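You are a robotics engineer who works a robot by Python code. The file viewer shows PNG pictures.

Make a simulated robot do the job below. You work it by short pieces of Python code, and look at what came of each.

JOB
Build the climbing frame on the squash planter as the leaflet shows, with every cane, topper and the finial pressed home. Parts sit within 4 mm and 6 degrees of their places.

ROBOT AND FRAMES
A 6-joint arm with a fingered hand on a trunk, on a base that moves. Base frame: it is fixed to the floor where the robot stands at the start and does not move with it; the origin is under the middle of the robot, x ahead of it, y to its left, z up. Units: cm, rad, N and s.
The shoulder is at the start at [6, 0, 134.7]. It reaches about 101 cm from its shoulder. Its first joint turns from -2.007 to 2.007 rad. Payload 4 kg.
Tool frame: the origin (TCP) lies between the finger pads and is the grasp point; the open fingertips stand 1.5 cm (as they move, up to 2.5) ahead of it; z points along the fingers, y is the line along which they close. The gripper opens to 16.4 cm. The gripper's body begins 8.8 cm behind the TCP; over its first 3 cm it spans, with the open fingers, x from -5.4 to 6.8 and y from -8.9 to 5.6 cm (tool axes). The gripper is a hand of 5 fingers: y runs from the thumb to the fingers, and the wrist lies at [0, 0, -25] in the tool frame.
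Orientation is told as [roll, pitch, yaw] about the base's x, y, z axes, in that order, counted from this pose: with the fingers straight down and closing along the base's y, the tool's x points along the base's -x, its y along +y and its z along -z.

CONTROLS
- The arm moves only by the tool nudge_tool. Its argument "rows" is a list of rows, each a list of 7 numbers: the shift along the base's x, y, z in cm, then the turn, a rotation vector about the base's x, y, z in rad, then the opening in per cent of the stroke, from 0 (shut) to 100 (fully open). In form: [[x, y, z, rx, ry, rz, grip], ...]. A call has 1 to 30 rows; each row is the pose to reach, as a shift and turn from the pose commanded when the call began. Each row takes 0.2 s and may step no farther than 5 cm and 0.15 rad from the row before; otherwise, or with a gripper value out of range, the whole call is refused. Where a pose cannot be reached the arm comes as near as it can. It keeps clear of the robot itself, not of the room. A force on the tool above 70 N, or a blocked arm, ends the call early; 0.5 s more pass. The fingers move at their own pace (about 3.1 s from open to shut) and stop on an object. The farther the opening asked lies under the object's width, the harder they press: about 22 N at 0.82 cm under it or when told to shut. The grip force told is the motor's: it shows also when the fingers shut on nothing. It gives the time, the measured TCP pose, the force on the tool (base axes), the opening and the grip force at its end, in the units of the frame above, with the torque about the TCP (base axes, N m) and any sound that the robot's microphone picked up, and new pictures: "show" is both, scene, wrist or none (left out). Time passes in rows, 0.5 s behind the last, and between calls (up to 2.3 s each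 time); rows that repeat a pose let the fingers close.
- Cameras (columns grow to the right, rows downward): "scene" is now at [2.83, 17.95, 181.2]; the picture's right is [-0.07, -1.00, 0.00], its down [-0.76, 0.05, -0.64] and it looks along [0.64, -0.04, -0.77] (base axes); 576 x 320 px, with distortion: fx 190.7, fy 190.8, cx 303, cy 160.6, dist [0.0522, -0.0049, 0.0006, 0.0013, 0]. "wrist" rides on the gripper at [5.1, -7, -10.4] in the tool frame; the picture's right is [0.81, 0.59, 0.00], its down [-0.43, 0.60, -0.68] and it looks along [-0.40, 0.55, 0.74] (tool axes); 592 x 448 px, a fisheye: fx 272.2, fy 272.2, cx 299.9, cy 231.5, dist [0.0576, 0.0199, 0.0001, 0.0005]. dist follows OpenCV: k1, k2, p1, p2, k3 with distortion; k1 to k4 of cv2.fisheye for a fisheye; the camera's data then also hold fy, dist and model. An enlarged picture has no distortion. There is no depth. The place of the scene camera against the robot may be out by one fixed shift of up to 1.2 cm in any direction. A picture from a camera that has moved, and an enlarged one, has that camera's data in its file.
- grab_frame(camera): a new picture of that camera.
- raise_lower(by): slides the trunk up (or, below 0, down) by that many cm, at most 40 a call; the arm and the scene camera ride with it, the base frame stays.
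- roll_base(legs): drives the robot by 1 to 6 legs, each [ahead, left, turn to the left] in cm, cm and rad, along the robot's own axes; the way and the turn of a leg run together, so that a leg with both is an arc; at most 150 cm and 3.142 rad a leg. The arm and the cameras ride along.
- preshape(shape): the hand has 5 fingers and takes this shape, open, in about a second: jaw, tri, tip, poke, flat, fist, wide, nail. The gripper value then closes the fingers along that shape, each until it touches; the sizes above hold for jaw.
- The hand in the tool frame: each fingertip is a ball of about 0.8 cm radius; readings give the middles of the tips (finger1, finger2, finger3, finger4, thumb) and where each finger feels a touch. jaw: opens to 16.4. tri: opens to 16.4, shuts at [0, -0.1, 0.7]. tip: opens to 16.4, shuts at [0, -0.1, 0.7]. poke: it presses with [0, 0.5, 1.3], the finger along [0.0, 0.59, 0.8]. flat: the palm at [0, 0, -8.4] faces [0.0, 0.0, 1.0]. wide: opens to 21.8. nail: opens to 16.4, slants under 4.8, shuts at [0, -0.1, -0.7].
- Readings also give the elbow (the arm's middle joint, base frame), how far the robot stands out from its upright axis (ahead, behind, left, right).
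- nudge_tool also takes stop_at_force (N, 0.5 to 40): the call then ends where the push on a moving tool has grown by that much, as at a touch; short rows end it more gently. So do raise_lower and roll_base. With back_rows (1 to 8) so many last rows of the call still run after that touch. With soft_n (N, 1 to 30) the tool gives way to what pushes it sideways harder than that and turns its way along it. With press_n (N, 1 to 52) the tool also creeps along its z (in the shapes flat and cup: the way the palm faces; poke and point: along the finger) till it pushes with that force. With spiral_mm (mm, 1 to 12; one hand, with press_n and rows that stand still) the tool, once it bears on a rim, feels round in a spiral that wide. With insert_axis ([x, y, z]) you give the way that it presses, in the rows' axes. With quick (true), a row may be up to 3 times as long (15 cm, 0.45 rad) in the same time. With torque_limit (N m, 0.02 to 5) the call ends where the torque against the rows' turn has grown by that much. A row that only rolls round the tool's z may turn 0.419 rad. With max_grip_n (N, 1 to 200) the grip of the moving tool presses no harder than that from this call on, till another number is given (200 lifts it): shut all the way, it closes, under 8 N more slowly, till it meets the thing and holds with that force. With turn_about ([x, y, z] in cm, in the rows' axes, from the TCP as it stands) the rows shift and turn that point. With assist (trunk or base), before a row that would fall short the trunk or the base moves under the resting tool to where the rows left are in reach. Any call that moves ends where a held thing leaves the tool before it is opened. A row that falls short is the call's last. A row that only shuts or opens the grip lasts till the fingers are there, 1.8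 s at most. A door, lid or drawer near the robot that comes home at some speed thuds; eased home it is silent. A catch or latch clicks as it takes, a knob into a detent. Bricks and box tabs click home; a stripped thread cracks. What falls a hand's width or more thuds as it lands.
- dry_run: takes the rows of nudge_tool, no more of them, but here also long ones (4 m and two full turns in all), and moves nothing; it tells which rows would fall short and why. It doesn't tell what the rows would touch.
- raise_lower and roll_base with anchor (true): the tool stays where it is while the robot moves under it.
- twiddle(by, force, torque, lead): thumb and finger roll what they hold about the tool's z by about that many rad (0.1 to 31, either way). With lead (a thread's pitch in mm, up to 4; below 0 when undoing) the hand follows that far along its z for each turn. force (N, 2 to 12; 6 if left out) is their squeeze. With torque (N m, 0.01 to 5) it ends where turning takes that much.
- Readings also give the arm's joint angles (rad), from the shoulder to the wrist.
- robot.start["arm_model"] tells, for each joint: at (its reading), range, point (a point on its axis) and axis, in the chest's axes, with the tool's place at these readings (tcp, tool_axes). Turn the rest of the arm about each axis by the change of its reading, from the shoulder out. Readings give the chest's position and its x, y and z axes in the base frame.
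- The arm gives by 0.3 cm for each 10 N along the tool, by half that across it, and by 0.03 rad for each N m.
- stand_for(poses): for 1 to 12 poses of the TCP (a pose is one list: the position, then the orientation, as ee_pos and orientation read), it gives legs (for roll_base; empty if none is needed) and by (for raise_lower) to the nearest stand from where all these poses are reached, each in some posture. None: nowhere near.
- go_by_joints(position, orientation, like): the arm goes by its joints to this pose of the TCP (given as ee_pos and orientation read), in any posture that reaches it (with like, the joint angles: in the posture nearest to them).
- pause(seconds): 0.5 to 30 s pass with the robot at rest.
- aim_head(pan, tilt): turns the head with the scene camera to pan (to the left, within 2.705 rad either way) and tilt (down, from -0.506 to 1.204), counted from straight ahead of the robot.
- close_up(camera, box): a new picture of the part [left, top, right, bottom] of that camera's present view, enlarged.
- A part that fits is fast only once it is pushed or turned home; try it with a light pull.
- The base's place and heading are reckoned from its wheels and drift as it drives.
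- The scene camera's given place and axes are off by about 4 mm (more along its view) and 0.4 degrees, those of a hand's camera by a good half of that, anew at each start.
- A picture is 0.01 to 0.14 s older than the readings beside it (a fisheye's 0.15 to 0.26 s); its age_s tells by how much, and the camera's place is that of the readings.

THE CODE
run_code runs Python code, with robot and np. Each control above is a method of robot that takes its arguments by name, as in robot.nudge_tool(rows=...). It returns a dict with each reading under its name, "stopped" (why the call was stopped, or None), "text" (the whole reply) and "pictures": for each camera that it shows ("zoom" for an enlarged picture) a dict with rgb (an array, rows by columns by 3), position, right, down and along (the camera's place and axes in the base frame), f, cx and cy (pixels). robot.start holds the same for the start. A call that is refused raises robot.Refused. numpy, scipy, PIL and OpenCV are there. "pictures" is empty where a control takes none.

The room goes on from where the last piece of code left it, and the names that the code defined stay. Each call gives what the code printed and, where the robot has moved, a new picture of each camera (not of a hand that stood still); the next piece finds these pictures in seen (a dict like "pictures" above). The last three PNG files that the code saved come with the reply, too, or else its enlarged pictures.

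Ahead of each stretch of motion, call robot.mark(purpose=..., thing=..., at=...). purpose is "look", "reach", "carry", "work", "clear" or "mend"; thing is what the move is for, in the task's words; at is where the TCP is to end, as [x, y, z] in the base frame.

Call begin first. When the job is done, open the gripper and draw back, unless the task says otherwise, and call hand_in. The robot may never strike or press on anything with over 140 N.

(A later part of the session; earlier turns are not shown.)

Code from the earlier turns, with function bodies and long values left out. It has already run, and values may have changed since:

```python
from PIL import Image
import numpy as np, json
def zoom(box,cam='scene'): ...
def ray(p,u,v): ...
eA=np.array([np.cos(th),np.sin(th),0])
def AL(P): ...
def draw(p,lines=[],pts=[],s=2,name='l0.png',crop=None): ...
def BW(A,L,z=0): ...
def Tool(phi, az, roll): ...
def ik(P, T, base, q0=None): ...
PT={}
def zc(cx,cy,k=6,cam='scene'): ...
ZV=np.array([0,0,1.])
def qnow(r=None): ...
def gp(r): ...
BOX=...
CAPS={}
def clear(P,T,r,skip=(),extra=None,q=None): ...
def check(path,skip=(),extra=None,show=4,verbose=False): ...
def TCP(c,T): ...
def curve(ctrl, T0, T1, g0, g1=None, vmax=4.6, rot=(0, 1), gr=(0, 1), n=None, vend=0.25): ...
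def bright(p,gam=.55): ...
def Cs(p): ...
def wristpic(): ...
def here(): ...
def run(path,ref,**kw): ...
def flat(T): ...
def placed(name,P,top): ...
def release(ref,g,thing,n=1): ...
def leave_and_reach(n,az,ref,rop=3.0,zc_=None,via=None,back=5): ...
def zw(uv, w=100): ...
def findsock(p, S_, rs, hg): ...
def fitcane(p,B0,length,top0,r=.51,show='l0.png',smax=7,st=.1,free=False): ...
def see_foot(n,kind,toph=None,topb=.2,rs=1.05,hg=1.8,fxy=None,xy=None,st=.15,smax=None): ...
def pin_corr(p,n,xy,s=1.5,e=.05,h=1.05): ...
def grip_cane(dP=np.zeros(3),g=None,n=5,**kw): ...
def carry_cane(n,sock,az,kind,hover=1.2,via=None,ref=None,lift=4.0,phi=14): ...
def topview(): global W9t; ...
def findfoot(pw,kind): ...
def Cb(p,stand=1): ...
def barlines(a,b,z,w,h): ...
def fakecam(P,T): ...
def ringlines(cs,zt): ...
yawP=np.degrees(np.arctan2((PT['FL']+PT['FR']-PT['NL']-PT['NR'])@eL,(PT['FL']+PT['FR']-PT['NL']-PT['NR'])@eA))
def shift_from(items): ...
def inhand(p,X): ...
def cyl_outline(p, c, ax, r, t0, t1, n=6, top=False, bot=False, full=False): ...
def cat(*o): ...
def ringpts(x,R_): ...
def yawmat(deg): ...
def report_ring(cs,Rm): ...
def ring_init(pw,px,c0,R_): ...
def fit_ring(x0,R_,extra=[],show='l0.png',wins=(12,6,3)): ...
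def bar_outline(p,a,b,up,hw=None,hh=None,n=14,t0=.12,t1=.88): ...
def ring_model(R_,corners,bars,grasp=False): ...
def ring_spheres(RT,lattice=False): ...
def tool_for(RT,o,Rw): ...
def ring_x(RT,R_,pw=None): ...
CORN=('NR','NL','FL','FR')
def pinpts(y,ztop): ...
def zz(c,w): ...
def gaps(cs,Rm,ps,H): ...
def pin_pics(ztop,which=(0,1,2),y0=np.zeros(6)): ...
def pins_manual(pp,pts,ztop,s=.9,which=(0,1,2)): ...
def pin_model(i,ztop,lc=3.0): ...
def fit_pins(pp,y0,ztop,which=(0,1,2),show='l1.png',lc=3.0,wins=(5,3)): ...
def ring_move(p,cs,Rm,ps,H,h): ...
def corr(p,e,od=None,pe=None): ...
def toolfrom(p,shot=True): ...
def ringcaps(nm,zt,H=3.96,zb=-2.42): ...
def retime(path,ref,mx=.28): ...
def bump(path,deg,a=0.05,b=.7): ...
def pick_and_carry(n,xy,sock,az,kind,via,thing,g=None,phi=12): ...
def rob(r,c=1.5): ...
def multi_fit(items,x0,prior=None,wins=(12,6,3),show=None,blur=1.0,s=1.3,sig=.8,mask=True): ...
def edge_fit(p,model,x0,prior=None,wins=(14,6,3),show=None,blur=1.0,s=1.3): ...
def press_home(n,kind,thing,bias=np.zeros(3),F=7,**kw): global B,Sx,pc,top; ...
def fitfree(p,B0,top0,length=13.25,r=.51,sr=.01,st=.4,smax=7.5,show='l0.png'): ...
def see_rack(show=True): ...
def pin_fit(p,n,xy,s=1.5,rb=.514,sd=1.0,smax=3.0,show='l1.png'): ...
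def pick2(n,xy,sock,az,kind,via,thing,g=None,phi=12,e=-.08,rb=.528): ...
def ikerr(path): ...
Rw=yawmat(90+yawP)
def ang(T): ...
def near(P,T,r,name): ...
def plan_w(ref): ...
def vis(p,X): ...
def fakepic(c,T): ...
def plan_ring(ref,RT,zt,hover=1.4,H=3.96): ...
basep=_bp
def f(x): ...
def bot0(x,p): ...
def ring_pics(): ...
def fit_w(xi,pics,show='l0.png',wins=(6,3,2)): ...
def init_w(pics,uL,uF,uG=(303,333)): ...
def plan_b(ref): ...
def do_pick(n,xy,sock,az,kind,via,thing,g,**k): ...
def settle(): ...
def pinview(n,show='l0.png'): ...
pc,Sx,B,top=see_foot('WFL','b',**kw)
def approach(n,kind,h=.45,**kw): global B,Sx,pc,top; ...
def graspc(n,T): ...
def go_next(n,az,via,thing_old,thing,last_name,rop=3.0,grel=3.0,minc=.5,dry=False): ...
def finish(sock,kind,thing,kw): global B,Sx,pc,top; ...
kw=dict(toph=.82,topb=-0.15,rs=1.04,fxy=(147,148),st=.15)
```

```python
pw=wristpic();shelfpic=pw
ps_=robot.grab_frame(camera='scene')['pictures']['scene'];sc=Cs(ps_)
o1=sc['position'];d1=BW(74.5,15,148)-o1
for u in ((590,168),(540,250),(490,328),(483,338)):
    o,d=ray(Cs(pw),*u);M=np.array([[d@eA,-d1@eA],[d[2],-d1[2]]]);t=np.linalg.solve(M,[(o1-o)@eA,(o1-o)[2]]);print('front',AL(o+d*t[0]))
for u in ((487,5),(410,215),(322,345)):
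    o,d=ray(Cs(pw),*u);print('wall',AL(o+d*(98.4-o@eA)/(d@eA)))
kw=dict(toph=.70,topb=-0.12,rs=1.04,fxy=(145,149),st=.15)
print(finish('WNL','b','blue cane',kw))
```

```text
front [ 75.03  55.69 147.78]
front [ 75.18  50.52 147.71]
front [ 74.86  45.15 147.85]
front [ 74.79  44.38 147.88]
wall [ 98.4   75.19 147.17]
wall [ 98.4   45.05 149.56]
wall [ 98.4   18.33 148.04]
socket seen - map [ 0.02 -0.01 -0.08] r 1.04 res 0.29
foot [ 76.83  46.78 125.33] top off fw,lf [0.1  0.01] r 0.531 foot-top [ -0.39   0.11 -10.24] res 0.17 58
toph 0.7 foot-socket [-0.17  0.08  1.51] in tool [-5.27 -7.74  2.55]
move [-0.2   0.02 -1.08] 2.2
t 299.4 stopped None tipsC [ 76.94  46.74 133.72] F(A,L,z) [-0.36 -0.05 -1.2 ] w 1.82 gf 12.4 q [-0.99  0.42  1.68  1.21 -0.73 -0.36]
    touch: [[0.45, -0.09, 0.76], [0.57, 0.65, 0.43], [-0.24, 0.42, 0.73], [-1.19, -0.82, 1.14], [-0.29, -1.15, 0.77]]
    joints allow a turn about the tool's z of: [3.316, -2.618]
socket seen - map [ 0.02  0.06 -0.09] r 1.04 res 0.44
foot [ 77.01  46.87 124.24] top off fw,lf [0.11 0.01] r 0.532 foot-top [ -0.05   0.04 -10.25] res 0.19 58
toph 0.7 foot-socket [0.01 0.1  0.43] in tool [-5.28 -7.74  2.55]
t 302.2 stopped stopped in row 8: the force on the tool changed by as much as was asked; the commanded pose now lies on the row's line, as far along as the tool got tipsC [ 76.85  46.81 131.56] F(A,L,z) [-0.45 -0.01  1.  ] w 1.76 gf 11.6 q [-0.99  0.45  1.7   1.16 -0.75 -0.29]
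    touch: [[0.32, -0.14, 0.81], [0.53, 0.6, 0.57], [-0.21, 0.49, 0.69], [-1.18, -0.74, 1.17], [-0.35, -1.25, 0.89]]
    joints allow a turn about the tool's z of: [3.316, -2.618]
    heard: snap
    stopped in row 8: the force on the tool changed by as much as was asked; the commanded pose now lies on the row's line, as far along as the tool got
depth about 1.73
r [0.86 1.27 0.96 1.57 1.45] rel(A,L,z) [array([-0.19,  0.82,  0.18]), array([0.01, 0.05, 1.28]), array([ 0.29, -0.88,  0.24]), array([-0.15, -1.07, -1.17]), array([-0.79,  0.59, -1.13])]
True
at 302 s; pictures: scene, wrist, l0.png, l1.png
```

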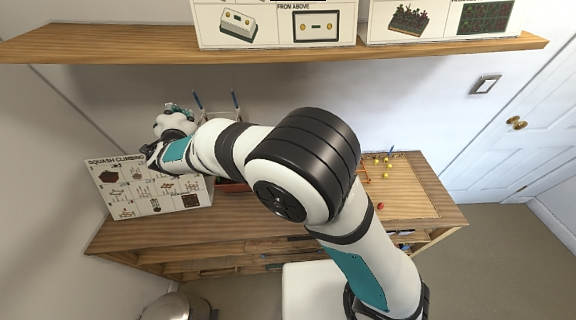

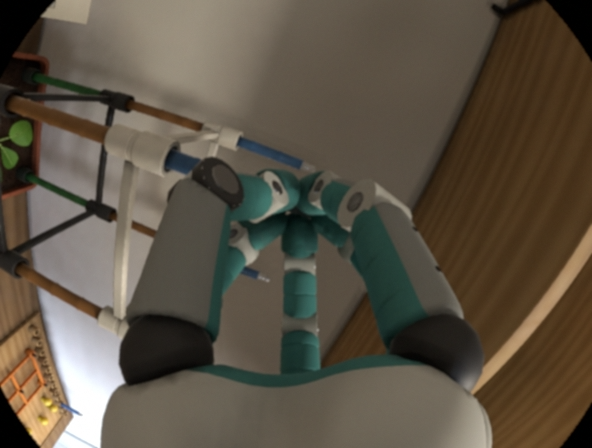

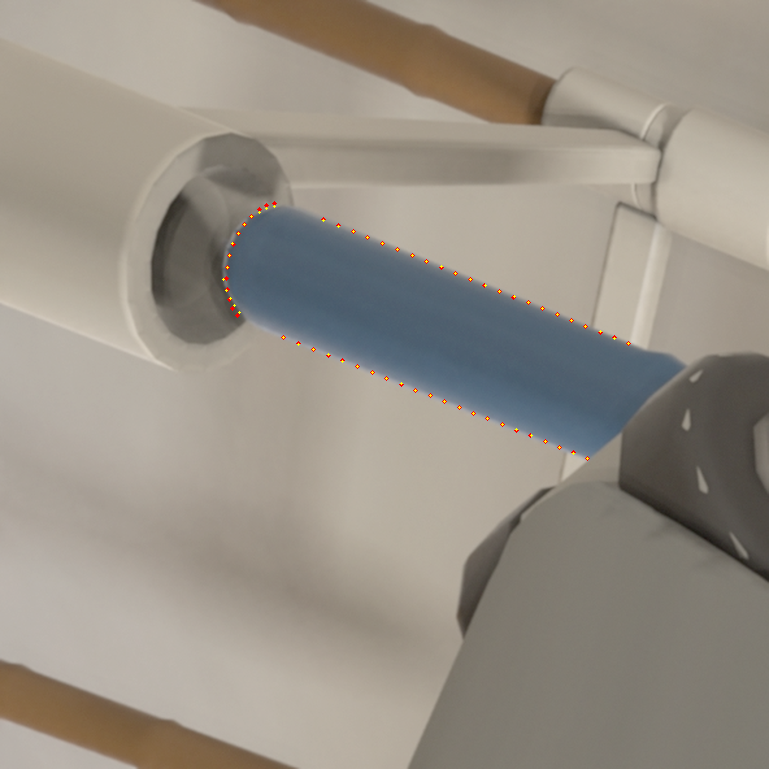

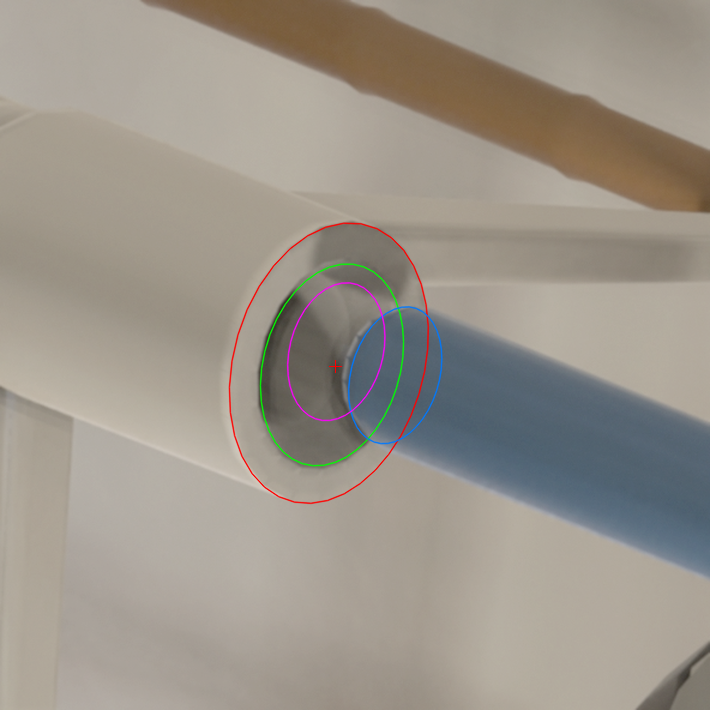

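```python
BOX['shelf']=([74.8,-61,147.6],[100,110,190])
placed('bNL',PT['WNL'],132.35)
W8=go_next('c10',-16,[BW(74.5,27,132),BW(84,-12,116)],'blue cane','blue cane','bNL',rop=3.0)
```

```text
rows 27 max dq 0.16 ik err 0.0 min|q5| 0.74 q end [ 0.62  1.31  1.36 -0.41 -0.97  0.82] clear [('bNL', (1.4, 0)), ('y3', (2.4, 25)), ('y2', (3.1, 24)), ('wall', (3.2, 26))]
worst 2.41 ik 0.0 27
t 303.7 stopped None tipsC [ 76.93  46.73 131.54] F(A,L,z) [-0.76  0.03  0.1 ] w 4.42 gf 0.0 q [-0.99  0.45  1.7   1.16 -0.75 -0.29]
    mean force: [-0.48, 0.01, 0.72]
    joints allow a turn about the tool's z of: [3.316, -2.618]
rows 27 max dq 0.16 ik err 0.0 min|q5| 0.74 q end [ 0.62  1.31  1.36 -0.41 -0.97  0.82] clear [('bNL', (1.3, 0)), ('y3', (2.4, 25)), ('y2', (3.1, 24)), ('wall', (3.2, 26))]
t 310.3 stopped None tipsC [ 93.32 -47.21  92.33] F(A,L,z) [-1.37 -0.79 -0.2 ] w 4.42 gf 0.0 q [ 0.62  1.29  1.39 -0.41 -0.98  0.81]
    joints allow a turn about the tool's z of: [2.094, -3.665]
at 311 s; pictures: scene, wrist, l0.png
```

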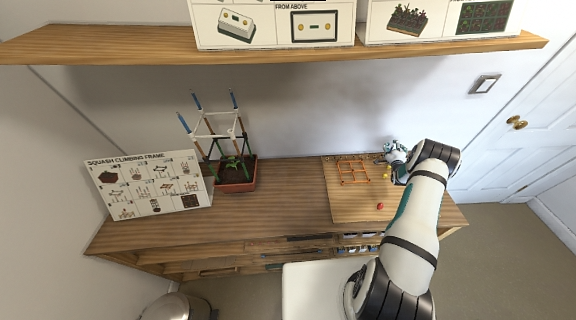

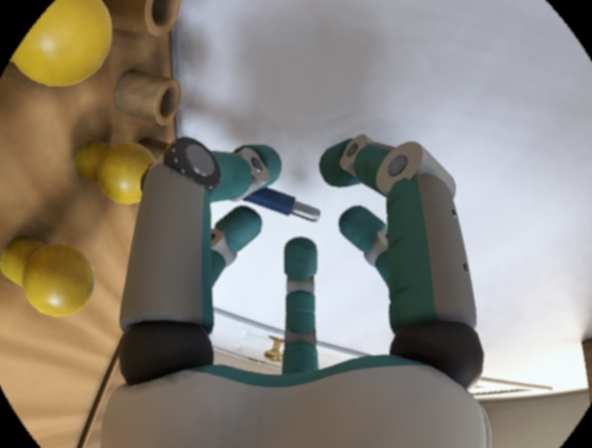

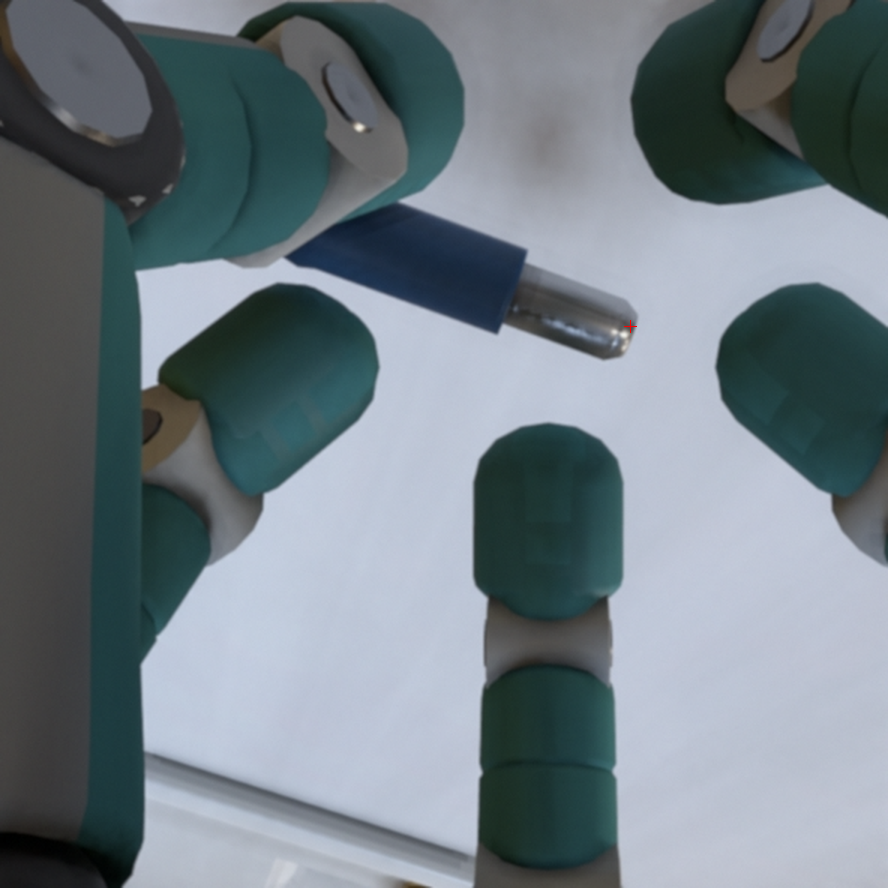

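```python
topA=zoom([0,215,115,330],'wrist');topB=zoom([60,120,165,225],'wrist');topW=wristpic()
latS=zc(355,168,6)
Image.fromarray(np.hstack([bright(topA)['rgb'],bright(topB)['rgb']])).save('l0.png');draw(Cs(latS),[],[PT[n] for n in ('oFL','oFR','oNL','oNR','oC')],2,'l1.png')
ok=do_pick('c10',(629,336),'WNR',16,'b',[BW(86,-18,122),BW(81,10,136.5),BW(77.3,29,136.8)],'blue cane',gp(3.0),e=-.05,rb=.528)
settle();topview()
```

```text
rows 23 max dq 0.21 ik err 0.0 min|q5| 0.43 q end [-0.83  0.13  2.03  1.06 -0.63 -0.2 ] clear [('R2NR', (0.9, 22)), ('R2bar0', (3.2, 22)), ('R2bar3', (3.2, 22)), ('nNR', (3.7, 22)), ('shelf', (4.7, 17))]
rows 23 max dq 0.21 ik err 0.0 min|q5| 0.43 q end [-0.83  0.13  2.03  1.06 -0.63 -0.2 ] clear [('shelf', (4.7, 17)), ('wall', (5.5, 0)), ('R2NR', (8.6, 22)), ('y3', (10.2, 0))]
rows 26 ik 0.0 shelf 4.7
depth vs map -0.03 pin-centre fw,lf,up [0.06 0.01 0.96] map-based [ 0.07 -0.02  1.03] res 0.02 31 [0. 0.]
corr [ 0.11 -0.03 -0.07]
rows 23 max dq 0.2 ik err 0.0 min|q5| 0.43 q end [-0.83  0.13  2.03  1.06 -0.63 -0.2 ] clear [('R2NR', (0.9, 22)), ('R2bar0', (3.2, 22)), ('R2bar3', (3.2, 22)), ('nNR', (3.7, 22)), ('shelf', (4.7, 17))]
t 313.0 stopped None tipsC [ 93.44 -47.11  92.37] F(A,L,z) [-0.18  0.31  3.6 ] w 1.82 gf 12.4 q [ 0.62  1.29  1.39 -0.41 -0.98  0.81]
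    mean force: [0.28, -0.3, 0.87]
    touch: [[0.41, -0.17, 0.69], [0.6, 0.88, 0.59], [-0.37, 0.38, 0.67], [-1.05, -0.45, 0.64], [-0.25, -1.31, 0.83]]
    joints allow a turn about the tool's z of: [2.094, -3.84]
r [0.86 1.49 0.98 1.55 1.64] rel(A,L,z) [array([0.09, 0.86, 0.16]), array([0.06, 0.05, 1.5 ]), array([-0.36, -0.88,  0.29]), array([-0.71, -0.9 , -1.07]), array([-0.17,  1.04, -1.28])]
t 319.3 stopped None tipsC [ 76.95  32.24 134.53] F(A,L,z) [ 0.22  0.23 -0.9 ] w 1.69 gf 12.4 q [-0.82  0.13  2.04  1.04 -0.63 -0.19]
    touch: [[0.44, -0.07, 0.71], [0.51, 0.76, 0.61], [-0.17, 0.51, 0.67], [-0.98, -0.63, 0.83], [-0.31, -1.2, 0.79]]
    joints allow a turn about the tool's z of: [3.142, -2.793]
r [0.91 1.32 0.98 1.42 1.51] rel(A,L,z) [array([-0.33,  0.83,  0.23]), array([-0.03, -0.  ,  1.35]), array([ 0.17, -0.93,  0.29]), array([-0.08, -0.97, -1.05]), array([-0.75,  0.76, -1.1 ])]
True [[0.84, -0.36, 0.57], [0.78, 1.06, 0.39], [-0.61, 0.77, 0.55], [-1.38, -0.35, 0.58], [0.06, -1.51, 0.43]]
at 320 s; pictures: scene, wrist, l0.png, l1.png, l2.png
```

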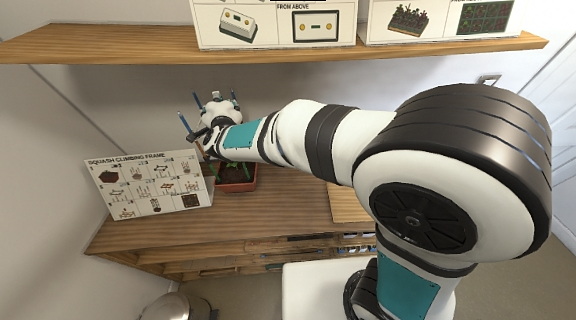

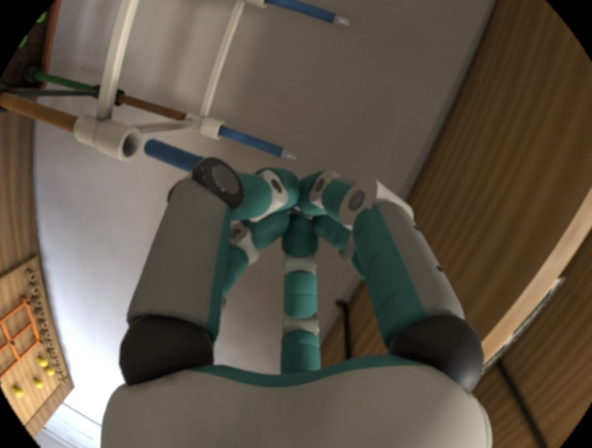

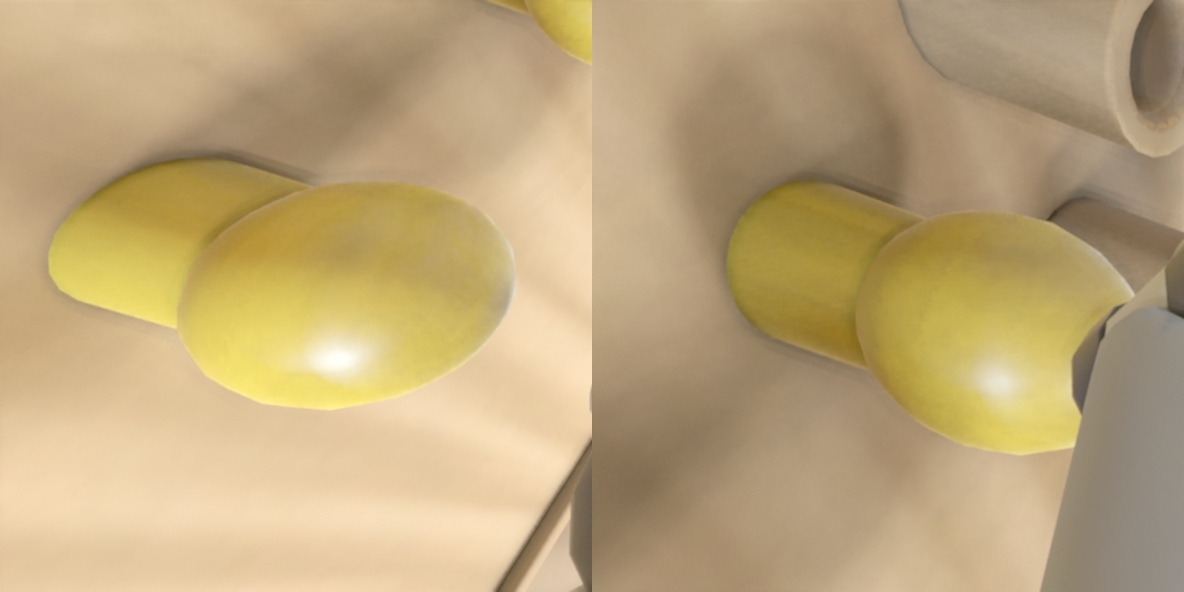

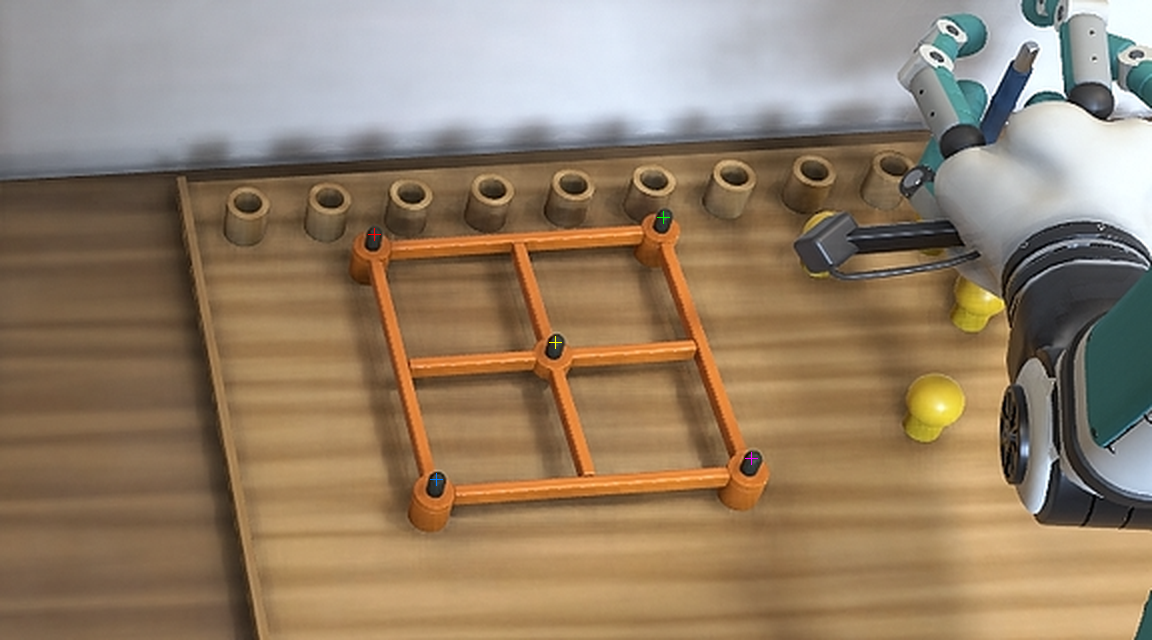

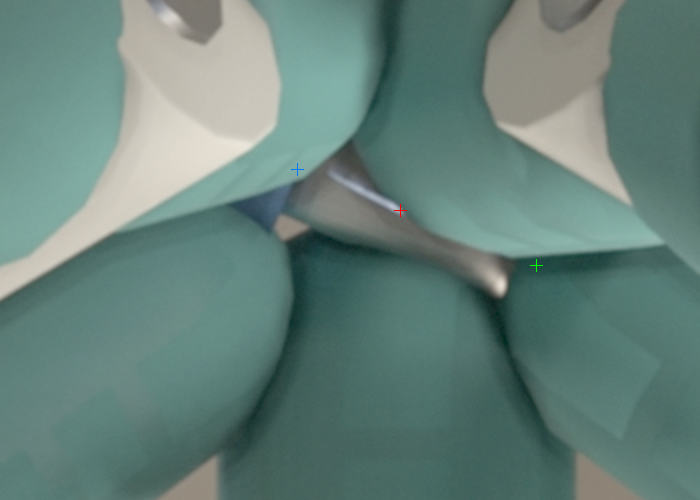

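```python
kw=dict(toph=.82,topb=-0.12,rs=1.04,fxy=(151,149),st=.15)
print(finish('WNR','b','blue cane',kw))
```

```text
socket seen - map [ 0.17 -0.05 -0.12] r 1.04 res 0.35
foot [ 77.08  32.5  125.  ] top off fw,lf [0.02 0.  ] r 0.53 foot-top [  0.08   0.21 -10.25] res 0.15 58
toph 0.82 foot-socket [0.16 0.22 1.22] in tool [-5.25 -7.51  2.95]
move [-0.08 -0.02 -0.75] 1.3
t 320.7 stopped None tipsC [ 76.93  32.27 133.73] F(A,L,z) [ 1.08 -0.29 -0.8 ] w 1.69 gf 12.6 q [-0.82  0.13  2.04  1.06 -0.62 -0.21]
    touch: [[0.39, 0.1, 0.7], [0.51, 0.7, 0.63], [-0.13, 0.5, 0.65], [-0.96, -0.59, 0.91], [-0.25, -1.17, 0.82]]
    joints allow a turn about the tool's z of: [3.142, -2.793]
socket seen - map [ 0.1   0.03 -0.  ] r 1.04 res 0.49
foot [ 76.87  32.36 124.34] top off fw,lf [0.05 0.01] r 0.53 foot-top [ -0.04   0.04 -10.25] res 0.18 58
toph 0.82 foot-socket [0.02 0.   0.45] in tool [-5.25 -7.5   2.95]
t 323.4 stopped stopped in row 8: the force on the tool changed by as much as was asked; the commanded pose now lies on the row's line, as far along as the tool got tipsC [ 76.82  32.25 131.45] F(A,L,z) [-0.66 -0.68  1.7 ] w 1.72 gf 12.0 q [-0.83  0.17  2.06  0.99 -0.66 -0.12]
    touch: [[0.5, -0.08, 0.72], [0.53, 0.76, 0.57], [-0.15, 0.45, 0.71], [-1.03, -0.53, 0.86], [-0.41, -1.34, 0.85]]
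    joints allow a turn about the tool's z of: [3.142, -2.793]
    heard: snap
    stopped in row 8: the force on the tool changed by as much as was asked; the commanded pose now lies on the row's line, as far along as the tool got
depth about 1.83
r [0.95 1.43 0.98 1.39 1.5 ] rel(A,L,z) [array([-0.34,  0.83,  0.36]), array([0.1 , 0.06, 1.44]), array([ 0.19, -0.93,  0.26]), array([-0.19, -1.03, -0.95]), array([-0.72,  0.65, -1.17])]
True
at 323 s; pictures: scene, wrist, l0.png, l1.png
```

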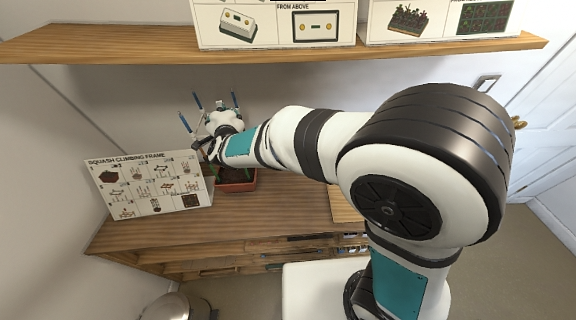

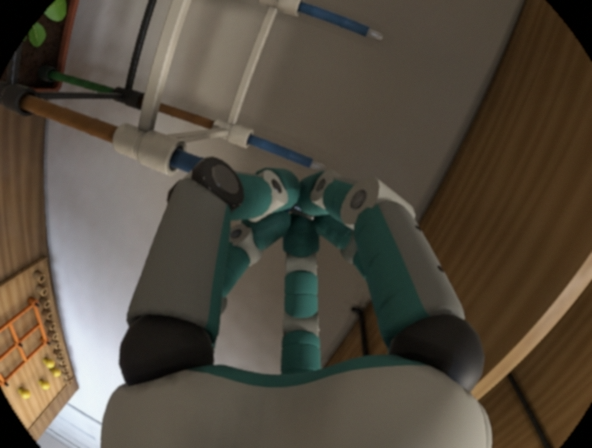

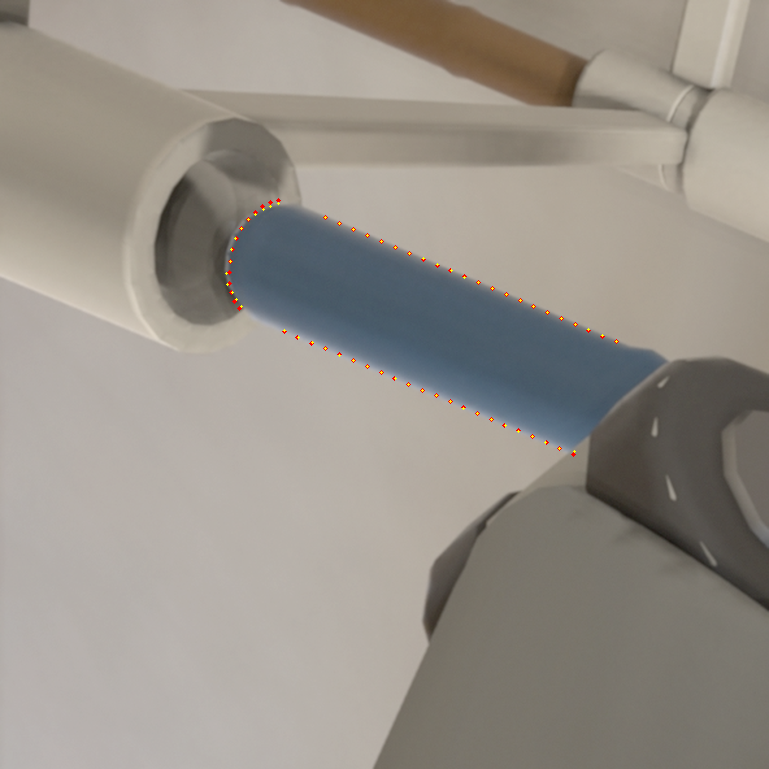

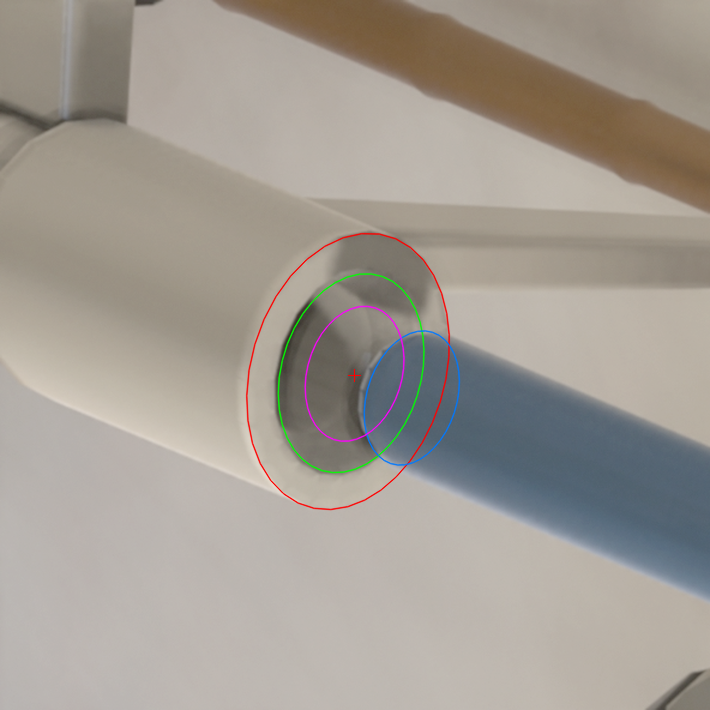

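```python
placed('bNR',PT['WNR'],132.35)
print(CAPS['oNR'],CAPS['obar2'],yawP)
R_o=yawmat(np.degrees(np.arctan2(*(AL(PT['oNL']-PT['oNR'])[[1,0]]))));print(AL(R_o[:,0]))
LD=dict(H=1.75,r=.9,pl=1.3,zb=-.42,hw=.27,hh=.42)
def lat_model(R_,corners,bars,pins=(),D0=None,cross=()):
    def m(x,p):
        D=dict(LD)
        if len(x)>6: D.update(dict(zip(LD,x[6:])))
        cs,Rm=ringpts(x,R_);up=Rm[:,2];o=[]
        for i in corners: o+=[cyl_outline(p,cs[i],up,D['r'],-D['H'],-.8,n=4,bot=True)]
        for i in pins:
            c=cs[i] if i<4 else np.mean(cs,0)
            a=cyl_outline(p,c,up,.24,0,D['pl'],n=0,top=True);o+=[cyl_outline(p,c,up,.36,0.2,D['pl']-.1,n=4),(a[0][2:10],a[1][2:10])]
        for i,j in bars: o.append(bar_outline(p,cs[i]+D['zb']*up,cs[j]+D['zb']*up,up,D['hw'],D['hh']))
        return cat(*o)
    return m
for phi in (44,48,52,56):
  for az in (0,12):
    T1=Tool(phi,az+yawP,54);c=np.r_[PT['NR'][:2],132.7+.5+2.4];P1=TCP(c,T1);s=ik(P1,T1,basep())
    print(phi,az,[np.round(q,2) for q in s],round(clear(P1,T1,1.6,(),None,s[0])['shelf'],1))
for nm,az in (('oNR',12),('oNL',-78)):
    T=Tool(48,az,54);P=TCP(np.r_[PT[nm][:2],85.0],T);s=ik(P,T,basep())
    print(nm,[np.round(q,2) for q in s], sorted([(round(float(v),1),k) for k,v in clear(P,T,2.35,(nm,),None,s[0] if s else None).items()])[:5])
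```

```text
(array([81.92,  5.41, 82.9 ]), array([81.92,  5.41, 85.08]), 1.0) (array([81.92,  5.41, 83.5 ]), array([75.72, 18.31, 83.5 ]), 0.45) -0.880401292999663
[-0.  1.  0.]
44 0 [array([-0.84,  0.26,  1.52,  2.39, -0.92, -1.33]), array([-0.84,  0.26,  1.52, -0.75,  0.92,  1.81])] 1.9
44 12 [array([-0.78,  0.19,  1.61,  2.51, -0.74, -1.58]), array([-0.78,  0.19,  1.61, -0.64,  0.74,  1.56])] 1.8
48 0 [array([-0.82,  0.28,  1.46,  2.5 , -0.97, -1.42]), array([-0.82,  0.28,  1.46, -0.65,  0.97,  1.72])] 1.2
48 12 [array([-0.77,  0.22,  1.55,  2.61, -0.81, -1.68]), array([-0.77,  0.22,  1.55, -0.53,  0.81,  1.46])] 1.2
52 0 [array([-0.8 ,  0.31,  1.39,  2.59, -1.02, -1.5 ]), array([-0.8 ,  0.31,  1.39, -0.55,  1.02,  1.64])] 0.7
52 12 [array([-0.75,  0.25,  1.48,  2.7 , -0.88, -1.77]), array([-0.75,  0.25,  1.48, -0.44,  0.88,  1.38])] 0.7
56 0 [array([-0.78,  0.34,  1.33,  2.67, -1.08, -1.58]), array([-0.78,  0.34,  1.33, -0.47,  1.08,  1.57])] -0.1
56 12 [array([-0.74,  0.28,  1.41,  2.78, -0.96, -1.83]), array([-0.74,  0.28,  1.4 , -0.36,  0.96,  1.31])] -0.1
oNR [array([ 0.63,  0.96,  1.91,  2.  ,  0.58, -2.14]), array([ 0.63,  0.96,  1.91, -1.14, -0.58,  1.  ])] [(-0.0, 'bench'), (0.4, 'obar2'), (0.7, 'obar1'), (3.8, 'fin'), (5.4, 'y1')]
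oNL [array([-0.15,  1.02,  1.75,  1.92, -0.79,  0.08])] [(-0.0, 'bench'), (0.4, 'obar3'), (0.7, 'obar2'), (9.9, 'oFL'), (10.8, 'obar0')]
at 323 s; pictures: none, as the robot has not moved
```

```python
TL=Tool(44,12,54);cL=np.r_[PT['oNR'][:2],85.0];hovL=cL-2.6*TL[:,2]+.6*ZV
def plan_o(ref):
    P,T=ref;c0=P+.7*T[:,2];h0=flat(T)
    return retime(curve([c0,c0-4*h0+1*ZV,BW(75,16,128),BW(76,-8,106),hovL-5*TL[:,2]+2*ZV,hovL],T,TL,gp(3.0),gp(2.35),rot=(.35,.95),vend=.2),ref)
ref=here();path=plan_o(ref);Q=check(path,verbose=True,show=6)
def plan_carry_o(ref,P1,T1,yaw=-22):
    P,T=ref;c0=P+.7*T[:,2];cg=P1+.7*T1[:,2]
    pa=curve([c0,c0+3*ZV,c0+BW(-1,3,9),BW(73,-6,102),BW(71,10,116),BW(70.5,12,134),BW(72.5,20,cg[2]+.9),cg+BW(-1,-4,.5),cg],T,T1,0,rot=(.1,.8))
    return bump(pa,yaw,a=.12,b=1.0)
RTo=(TL.T@(np.r_[PT['oNR'][:2],84.5]-TCP(cL,TL)),TL.T@R_o)
P1,T1=tool_for(RTo,np.r_[PT['NR'][:2],132.35+1.0+1.75],Rw)
_q=qnow;qnow=lambda:np.array([0.63,0.96,1.91,-1.14,-0.58,1.]);_c=dict(CAPS)
for k in ['oFL','oFR','oNL','oNR','obar0','obar1','obar2','obar3']: CAPS.pop(k)
refp=(TCP(cL,TL),TL);pc_=plan_carry_o(refp,P1,T1);Q=check(pc_,extra=ring_spheres(RTo,True),verbose=True,show=8);print(len(retime(pc_,refp)))
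qnow=_q;CAPS.update(_c)
```

```text
0 [ 74.58  31.21 131.8 ] [-0.84  0.13  2.11  0.99 -0.67 -0.12] 0.0
1 [ 73.34  28.92 131.65] [-0.82  0.07  2.19  0.96 -0.67 -0.08] 0.0
2 [ 73.09  25.49 130.91] [-0.76  0.01  2.28  0.85 -0.65 -0.  ] 0.0
3 [ 73.56  21.31 129.6 ] [-0.67 -0.02  2.36  0.68 -0.64  0.14] 0.0
4 [ 73.97  17.38 127.63] [-0.57 -0.03  2.43  0.48 -0.65  0.29] 0.0
5 [ 74.28  13.68 125.25] [-0.46 -0.01  2.49  0.28 -0.7   0.44] 0.0
6 [ 74.52  10.16 122.6 ] [-0.35  0.04  2.54  0.11 -0.78  0.56] 0.0
7 [ 74.71   6.77 119.79] [-0.25  0.1   2.56 -0.04 -0.86  0.64] 0.0
8 [ 74.86   3.48 116.88] [-0.14  0.17  2.57 -0.17 -0.9   0.69] 0.12
9 [ 74.94   0.19 113.98] [-0.03  0.23  2.56 -0.28 -0.92  0.72] 0.0
10 [ 74.9   -3.19 111.18] [ 0.07  0.3   2.54 -0.39 -0.92  0.75] 0.0
11 [ 74.74  -6.65 108.49] [ 0.18  0.36  2.52 -0.5  -0.9   0.77] 0.0
12 [ 74.44 -10.19 105.92] [ 0.28  0.41  2.48 -0.61 -0.87  0.79] 0.0
13 [ 73.99 -13.81 103.49] [ 0.37  0.46  2.44 -0.72 -0.83  0.82] 0.0
14 [ 73.39 -17.51 101.22] [ 0.46  0.52  2.38 -0.83 -0.79  0.85] 0.0
15 [ 72.64 -21.27  99.08] [ 0.55  0.57  2.33 -0.94 -0.75  0.88] 0.0
16 [ 72.06 -24.93  96.73] [ 0.62  0.63  2.26 -1.05 -0.71  0.92] 0.0
17 [ 71.92 -28.27  93.9 ] [ 0.68  0.72  2.17 -1.12 -0.68  0.95] 0.0
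18 [ 72.41 -30.26  91.21] [ 0.7   0.8   2.09 -1.15 -0.67  0.95] 0.0
19 [ 73.26 -30.92  89.09] [ 0.7   0.87  2.03 -1.14 -0.67  0.94] 0.0
20 [ 73.95 -30.9   87.89] [ 0.69  0.91  2.   -1.12 -0.67  0.93] 0.0
rows 21 max dq 0.2 ik err 0.12 min|q5| 0.64 q end [ 0.69  0.91  2.   -1.12 -0.67  0.93] clear [('bNR', (1.2, 0)), ('oNR', (1.7, 20)), ('bench', (2.3, 20)), ('obar2', (2.9, 20)), ('obar1', (3.0, 20)), ('fin', (3.4, 20))]
0 [ 75.74 -30.39  87.25] [ 0.65  0.94  1.95 -1.1  -0.66  0.95] 0.0
1 [ 75.52 -29.74  89.81] [ 0.64  0.86  2.   -1.12 -0.65  0.98] 0.0
2 [ 75.04 -27.97  92.79] [ 0.62  0.76  2.08 -1.11 -0.63  1.  ] 0.0
3 [ 74.51 -24.32  95.22] [ 0.55  0.67  2.19 -1.   -0.62  0.96] 0.0
4 [ 74.03 -20.32  97.09] [ 0.45  0.58  2.29 -0.83 -0.59  0.91] 0.0
5 [ 73.58 -16.2   98.7 ] [ 0.33  0.5   2.37 -0.62 -0.57  0.84] 0.0
6 [ 73.14 -12.12 100.41] [ 0.19  0.42  2.43 -0.36 -0.53  0.77] 0.0
7 [ 72.7   -8.16 102.39] [ 0.04  0.34  2.48 -0.06 -0.48  0.66] 0.0
8 [ 72.27  -4.35 104.66] [-0.12  0.27  2.49  0.31 -0.42  0.47] 0.0
9 [ 71.84  -0.73 107.2 ] [-0.26  0.19  2.48  0.74 -0.39  0.19] 0.0
10 [ 71.43   2.67 110.02] [-0.38  0.13  2.45  1.18 -0.41 -0.13] 0.0
11 [ 71.04   5.73 113.2 ] [-0.48  0.07  2.4   1.54 -0.45 -0.41] 0.0
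12 [ 70.71   8.25 116.82] [-0.55  0.01  2.35  1.8  -0.52 -0.64] 0.0
13 [ 70.44  10.06 120.84] [-0.59 -0.05  2.29  1.99 -0.58 -0.84] 0.0
14 [ 70.26  11.03 125.14] [-0.61 -0.11  2.24  2.14 -0.63 -1.03] 0.0
15 [ 70.2   11.74 129.5 ] [-0.61 -0.17  2.18  2.28 -0.67 -1.23] 0.0
16 [ 70.41  13.36 133.58] [-0.62 -0.19  2.09  2.39 -0.71 -1.39] 0.0
17 [ 71.21  16.81 135.97] [-0.66 -0.15  1.99  2.44 -0.74 -1.47] 0.0
18 [ 72.46  20.95 136.73] [-0.7  -0.07  1.89  2.46 -0.75 -1.5 ] 0.0
19 [ 74.    25.07 136.74] [-0.73  0.03  1.79  2.48 -0.74 -1.54] 0.0
20 [ 75.14  28.33 136.5 ] [-0.75  0.1   1.71  2.5  -0.73 -1.56] 0.0
21 [ 75.86  30.72 136.26] [-0.77  0.15  1.65  2.51 -0.73 -1.58] 0.0
22 [ 76.26  32.24 136.09] [-0.78  0.19  1.61  2.51 -0.74 -1.58] 0.0
rows 23 max dq 0.44 ik err 0.0 min|q5| 0.39 q end [-0.78  0.19  1.61  2.51 -0.74 -1.58] clear [('bFL', (0.8, 22)), ('bFR', (0.8, 22)), ('bNL', (0.8, 22)), ('bNR', (0.8, 22)), ('bench', (1.5, 0)), ('shelf', (1.8, 22)), ('fin', (4.3, 0)), ('R2NR', (5.9, 14))]
28
at 323 s; pictures: none, as the robot has not moved
```

```python
def plan_o(ref):
    P,T=ref;c0=P+.7*T[:,2];h0=flat(T)
    return retime(curve([c0,c0-4*h0+1*ZV,BW(77,16,128),BW(80,-8,106),hovL-5*TL[:,2]+2*ZV,hovL],T,TL,gp(3.0),gp(2.35),rot=(.3,.95),vend=.2),ref)
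ref=here();path=plan_o(ref);Q=check(path,show=6);print(Q[:,2].max())
if ikerr(path)<.02:
    release(ref,gp(3.0),'blue cane');ref=here();path=plan_o(ref)
    robot.mark(purpose='reach',thing='orange lattice',at=TCP(cL,TL).tolist())
    run(path,ref);settle()
    pw=wristpic();x0=np.r_[PT['oNR'][:2],84.5,0,0,0];cs,Rm=ringpts(x0,R_o)
    draw(bright(Cs(pw)),[[c,c-1.75*ZV] for c in cs],[c+1.3*ZV for c in cs]+[np.mean(cs,0)+1.3*ZV],1.8,'l0.png')
    z1=zc(217,125,3.6);draw(Cs(z1),[[PT['W'+n],PT['W'+n]+8.45*ZV] for n in CORN],[],1.7,'l1.png')
```

```text
rows 21 max dq 0.21 ik err 0.0 min|q5| 0.62 q end [ 0.69  0.91  2.   -1.12 -0.67  0.93] clear [('bNR', (1.2, 0)), ('oNR', (1.7, 20)), ('bench', (2.3, 20)), ('obar2', (2.9, 20)), ('obar1', (3.0, 20)), ('fin', (3.4, 20))]
2.4791131031638285
t 325.1 stopped None tipsC [ 76.93  32.18 131.29] F(A,L,z) [ 0.09 -0.04  0.2 ] w 4.31 gf 0.2 q [-0.82  0.17  2.06  0.99 -0.66 -0.12]
    mean force: [-0.78, -0.2, 1.14]
    joints allow a turn about the tool's z of: [3.142, -2.793]
t 329.8 stopped None tipsC [ 74.43 -30.75  87.77] F(A,L,z) [ 0.04  0.09 -0.2 ] w 3.18 gf 0.1 q [ 0.69  0.89  2.01 -1.13 -0.68  0.93]
    joints allow a turn about the tool's z of: [2.094, -3.84]
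at 330 s; pictures: scene, wrist, l0.png, l1.png
```

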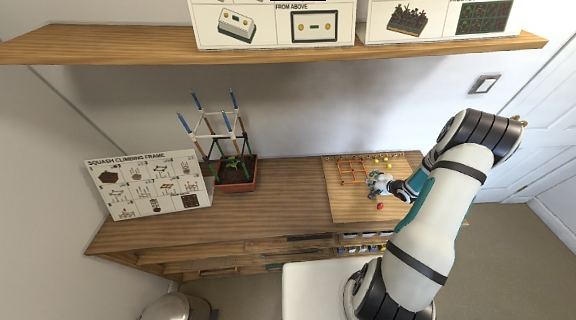

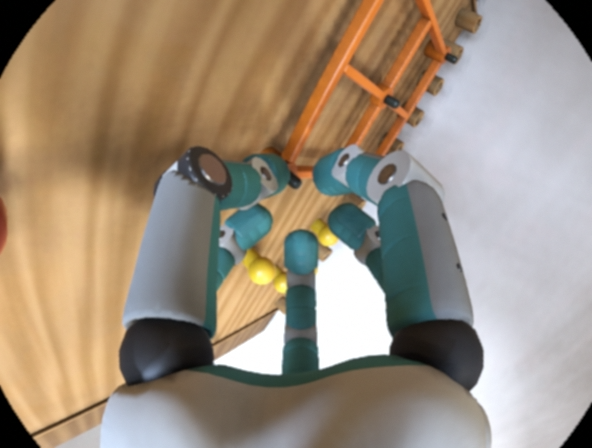

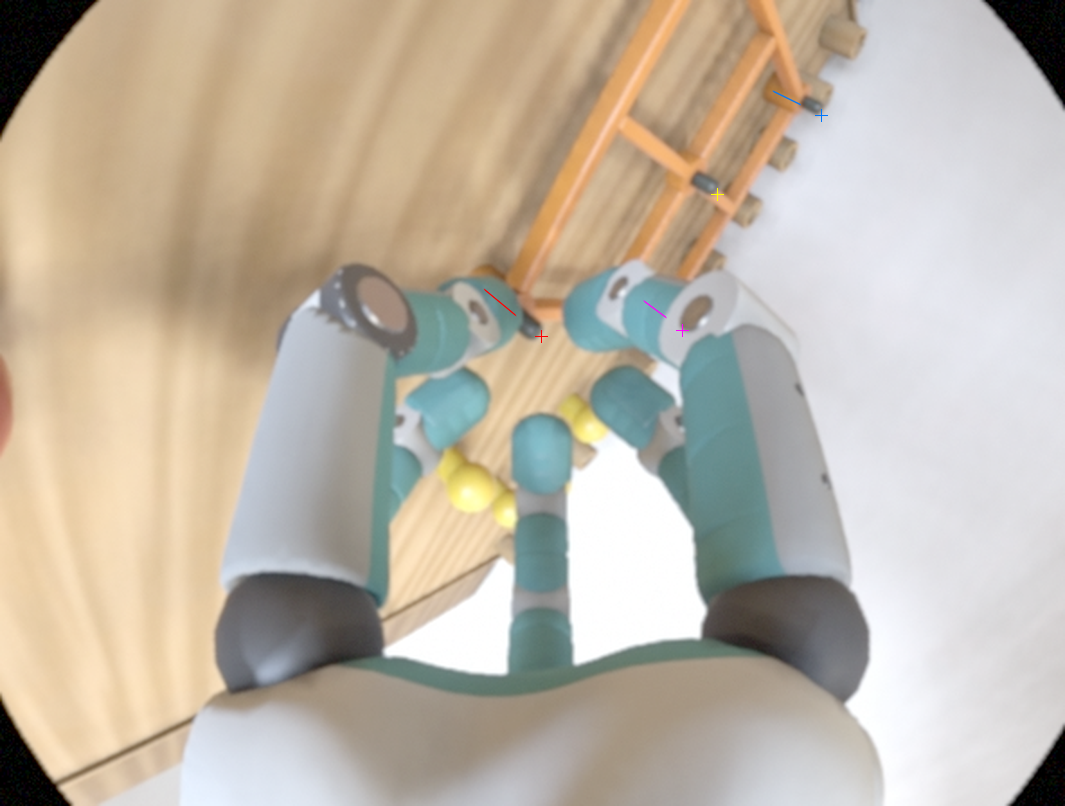

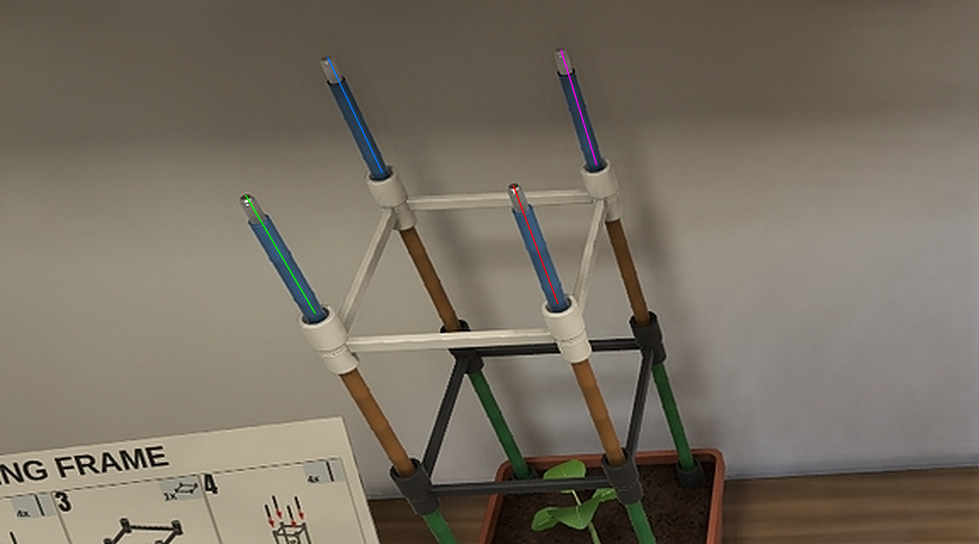

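```python
def lat_pics(b0=[255,135,325,205]):
    return Cs(zoom(b0,'wrist')),Cs(zoom([365,25,475,135],'wrist')),Cs(zoom([300,0,480,40],'wrist'))
lp=lat_pics()
for i,p in enumerate(lp): draw(bright(p),[[c,c-1.75*ZV] for c in cs],[c+1.3*ZV for c in cs]+[np.mean(cs,0)+1.3*ZV],1.5,'l%d.png'%i)
```

```text
at 330 s; pictures: l0.png, l1.png, l2.png
```

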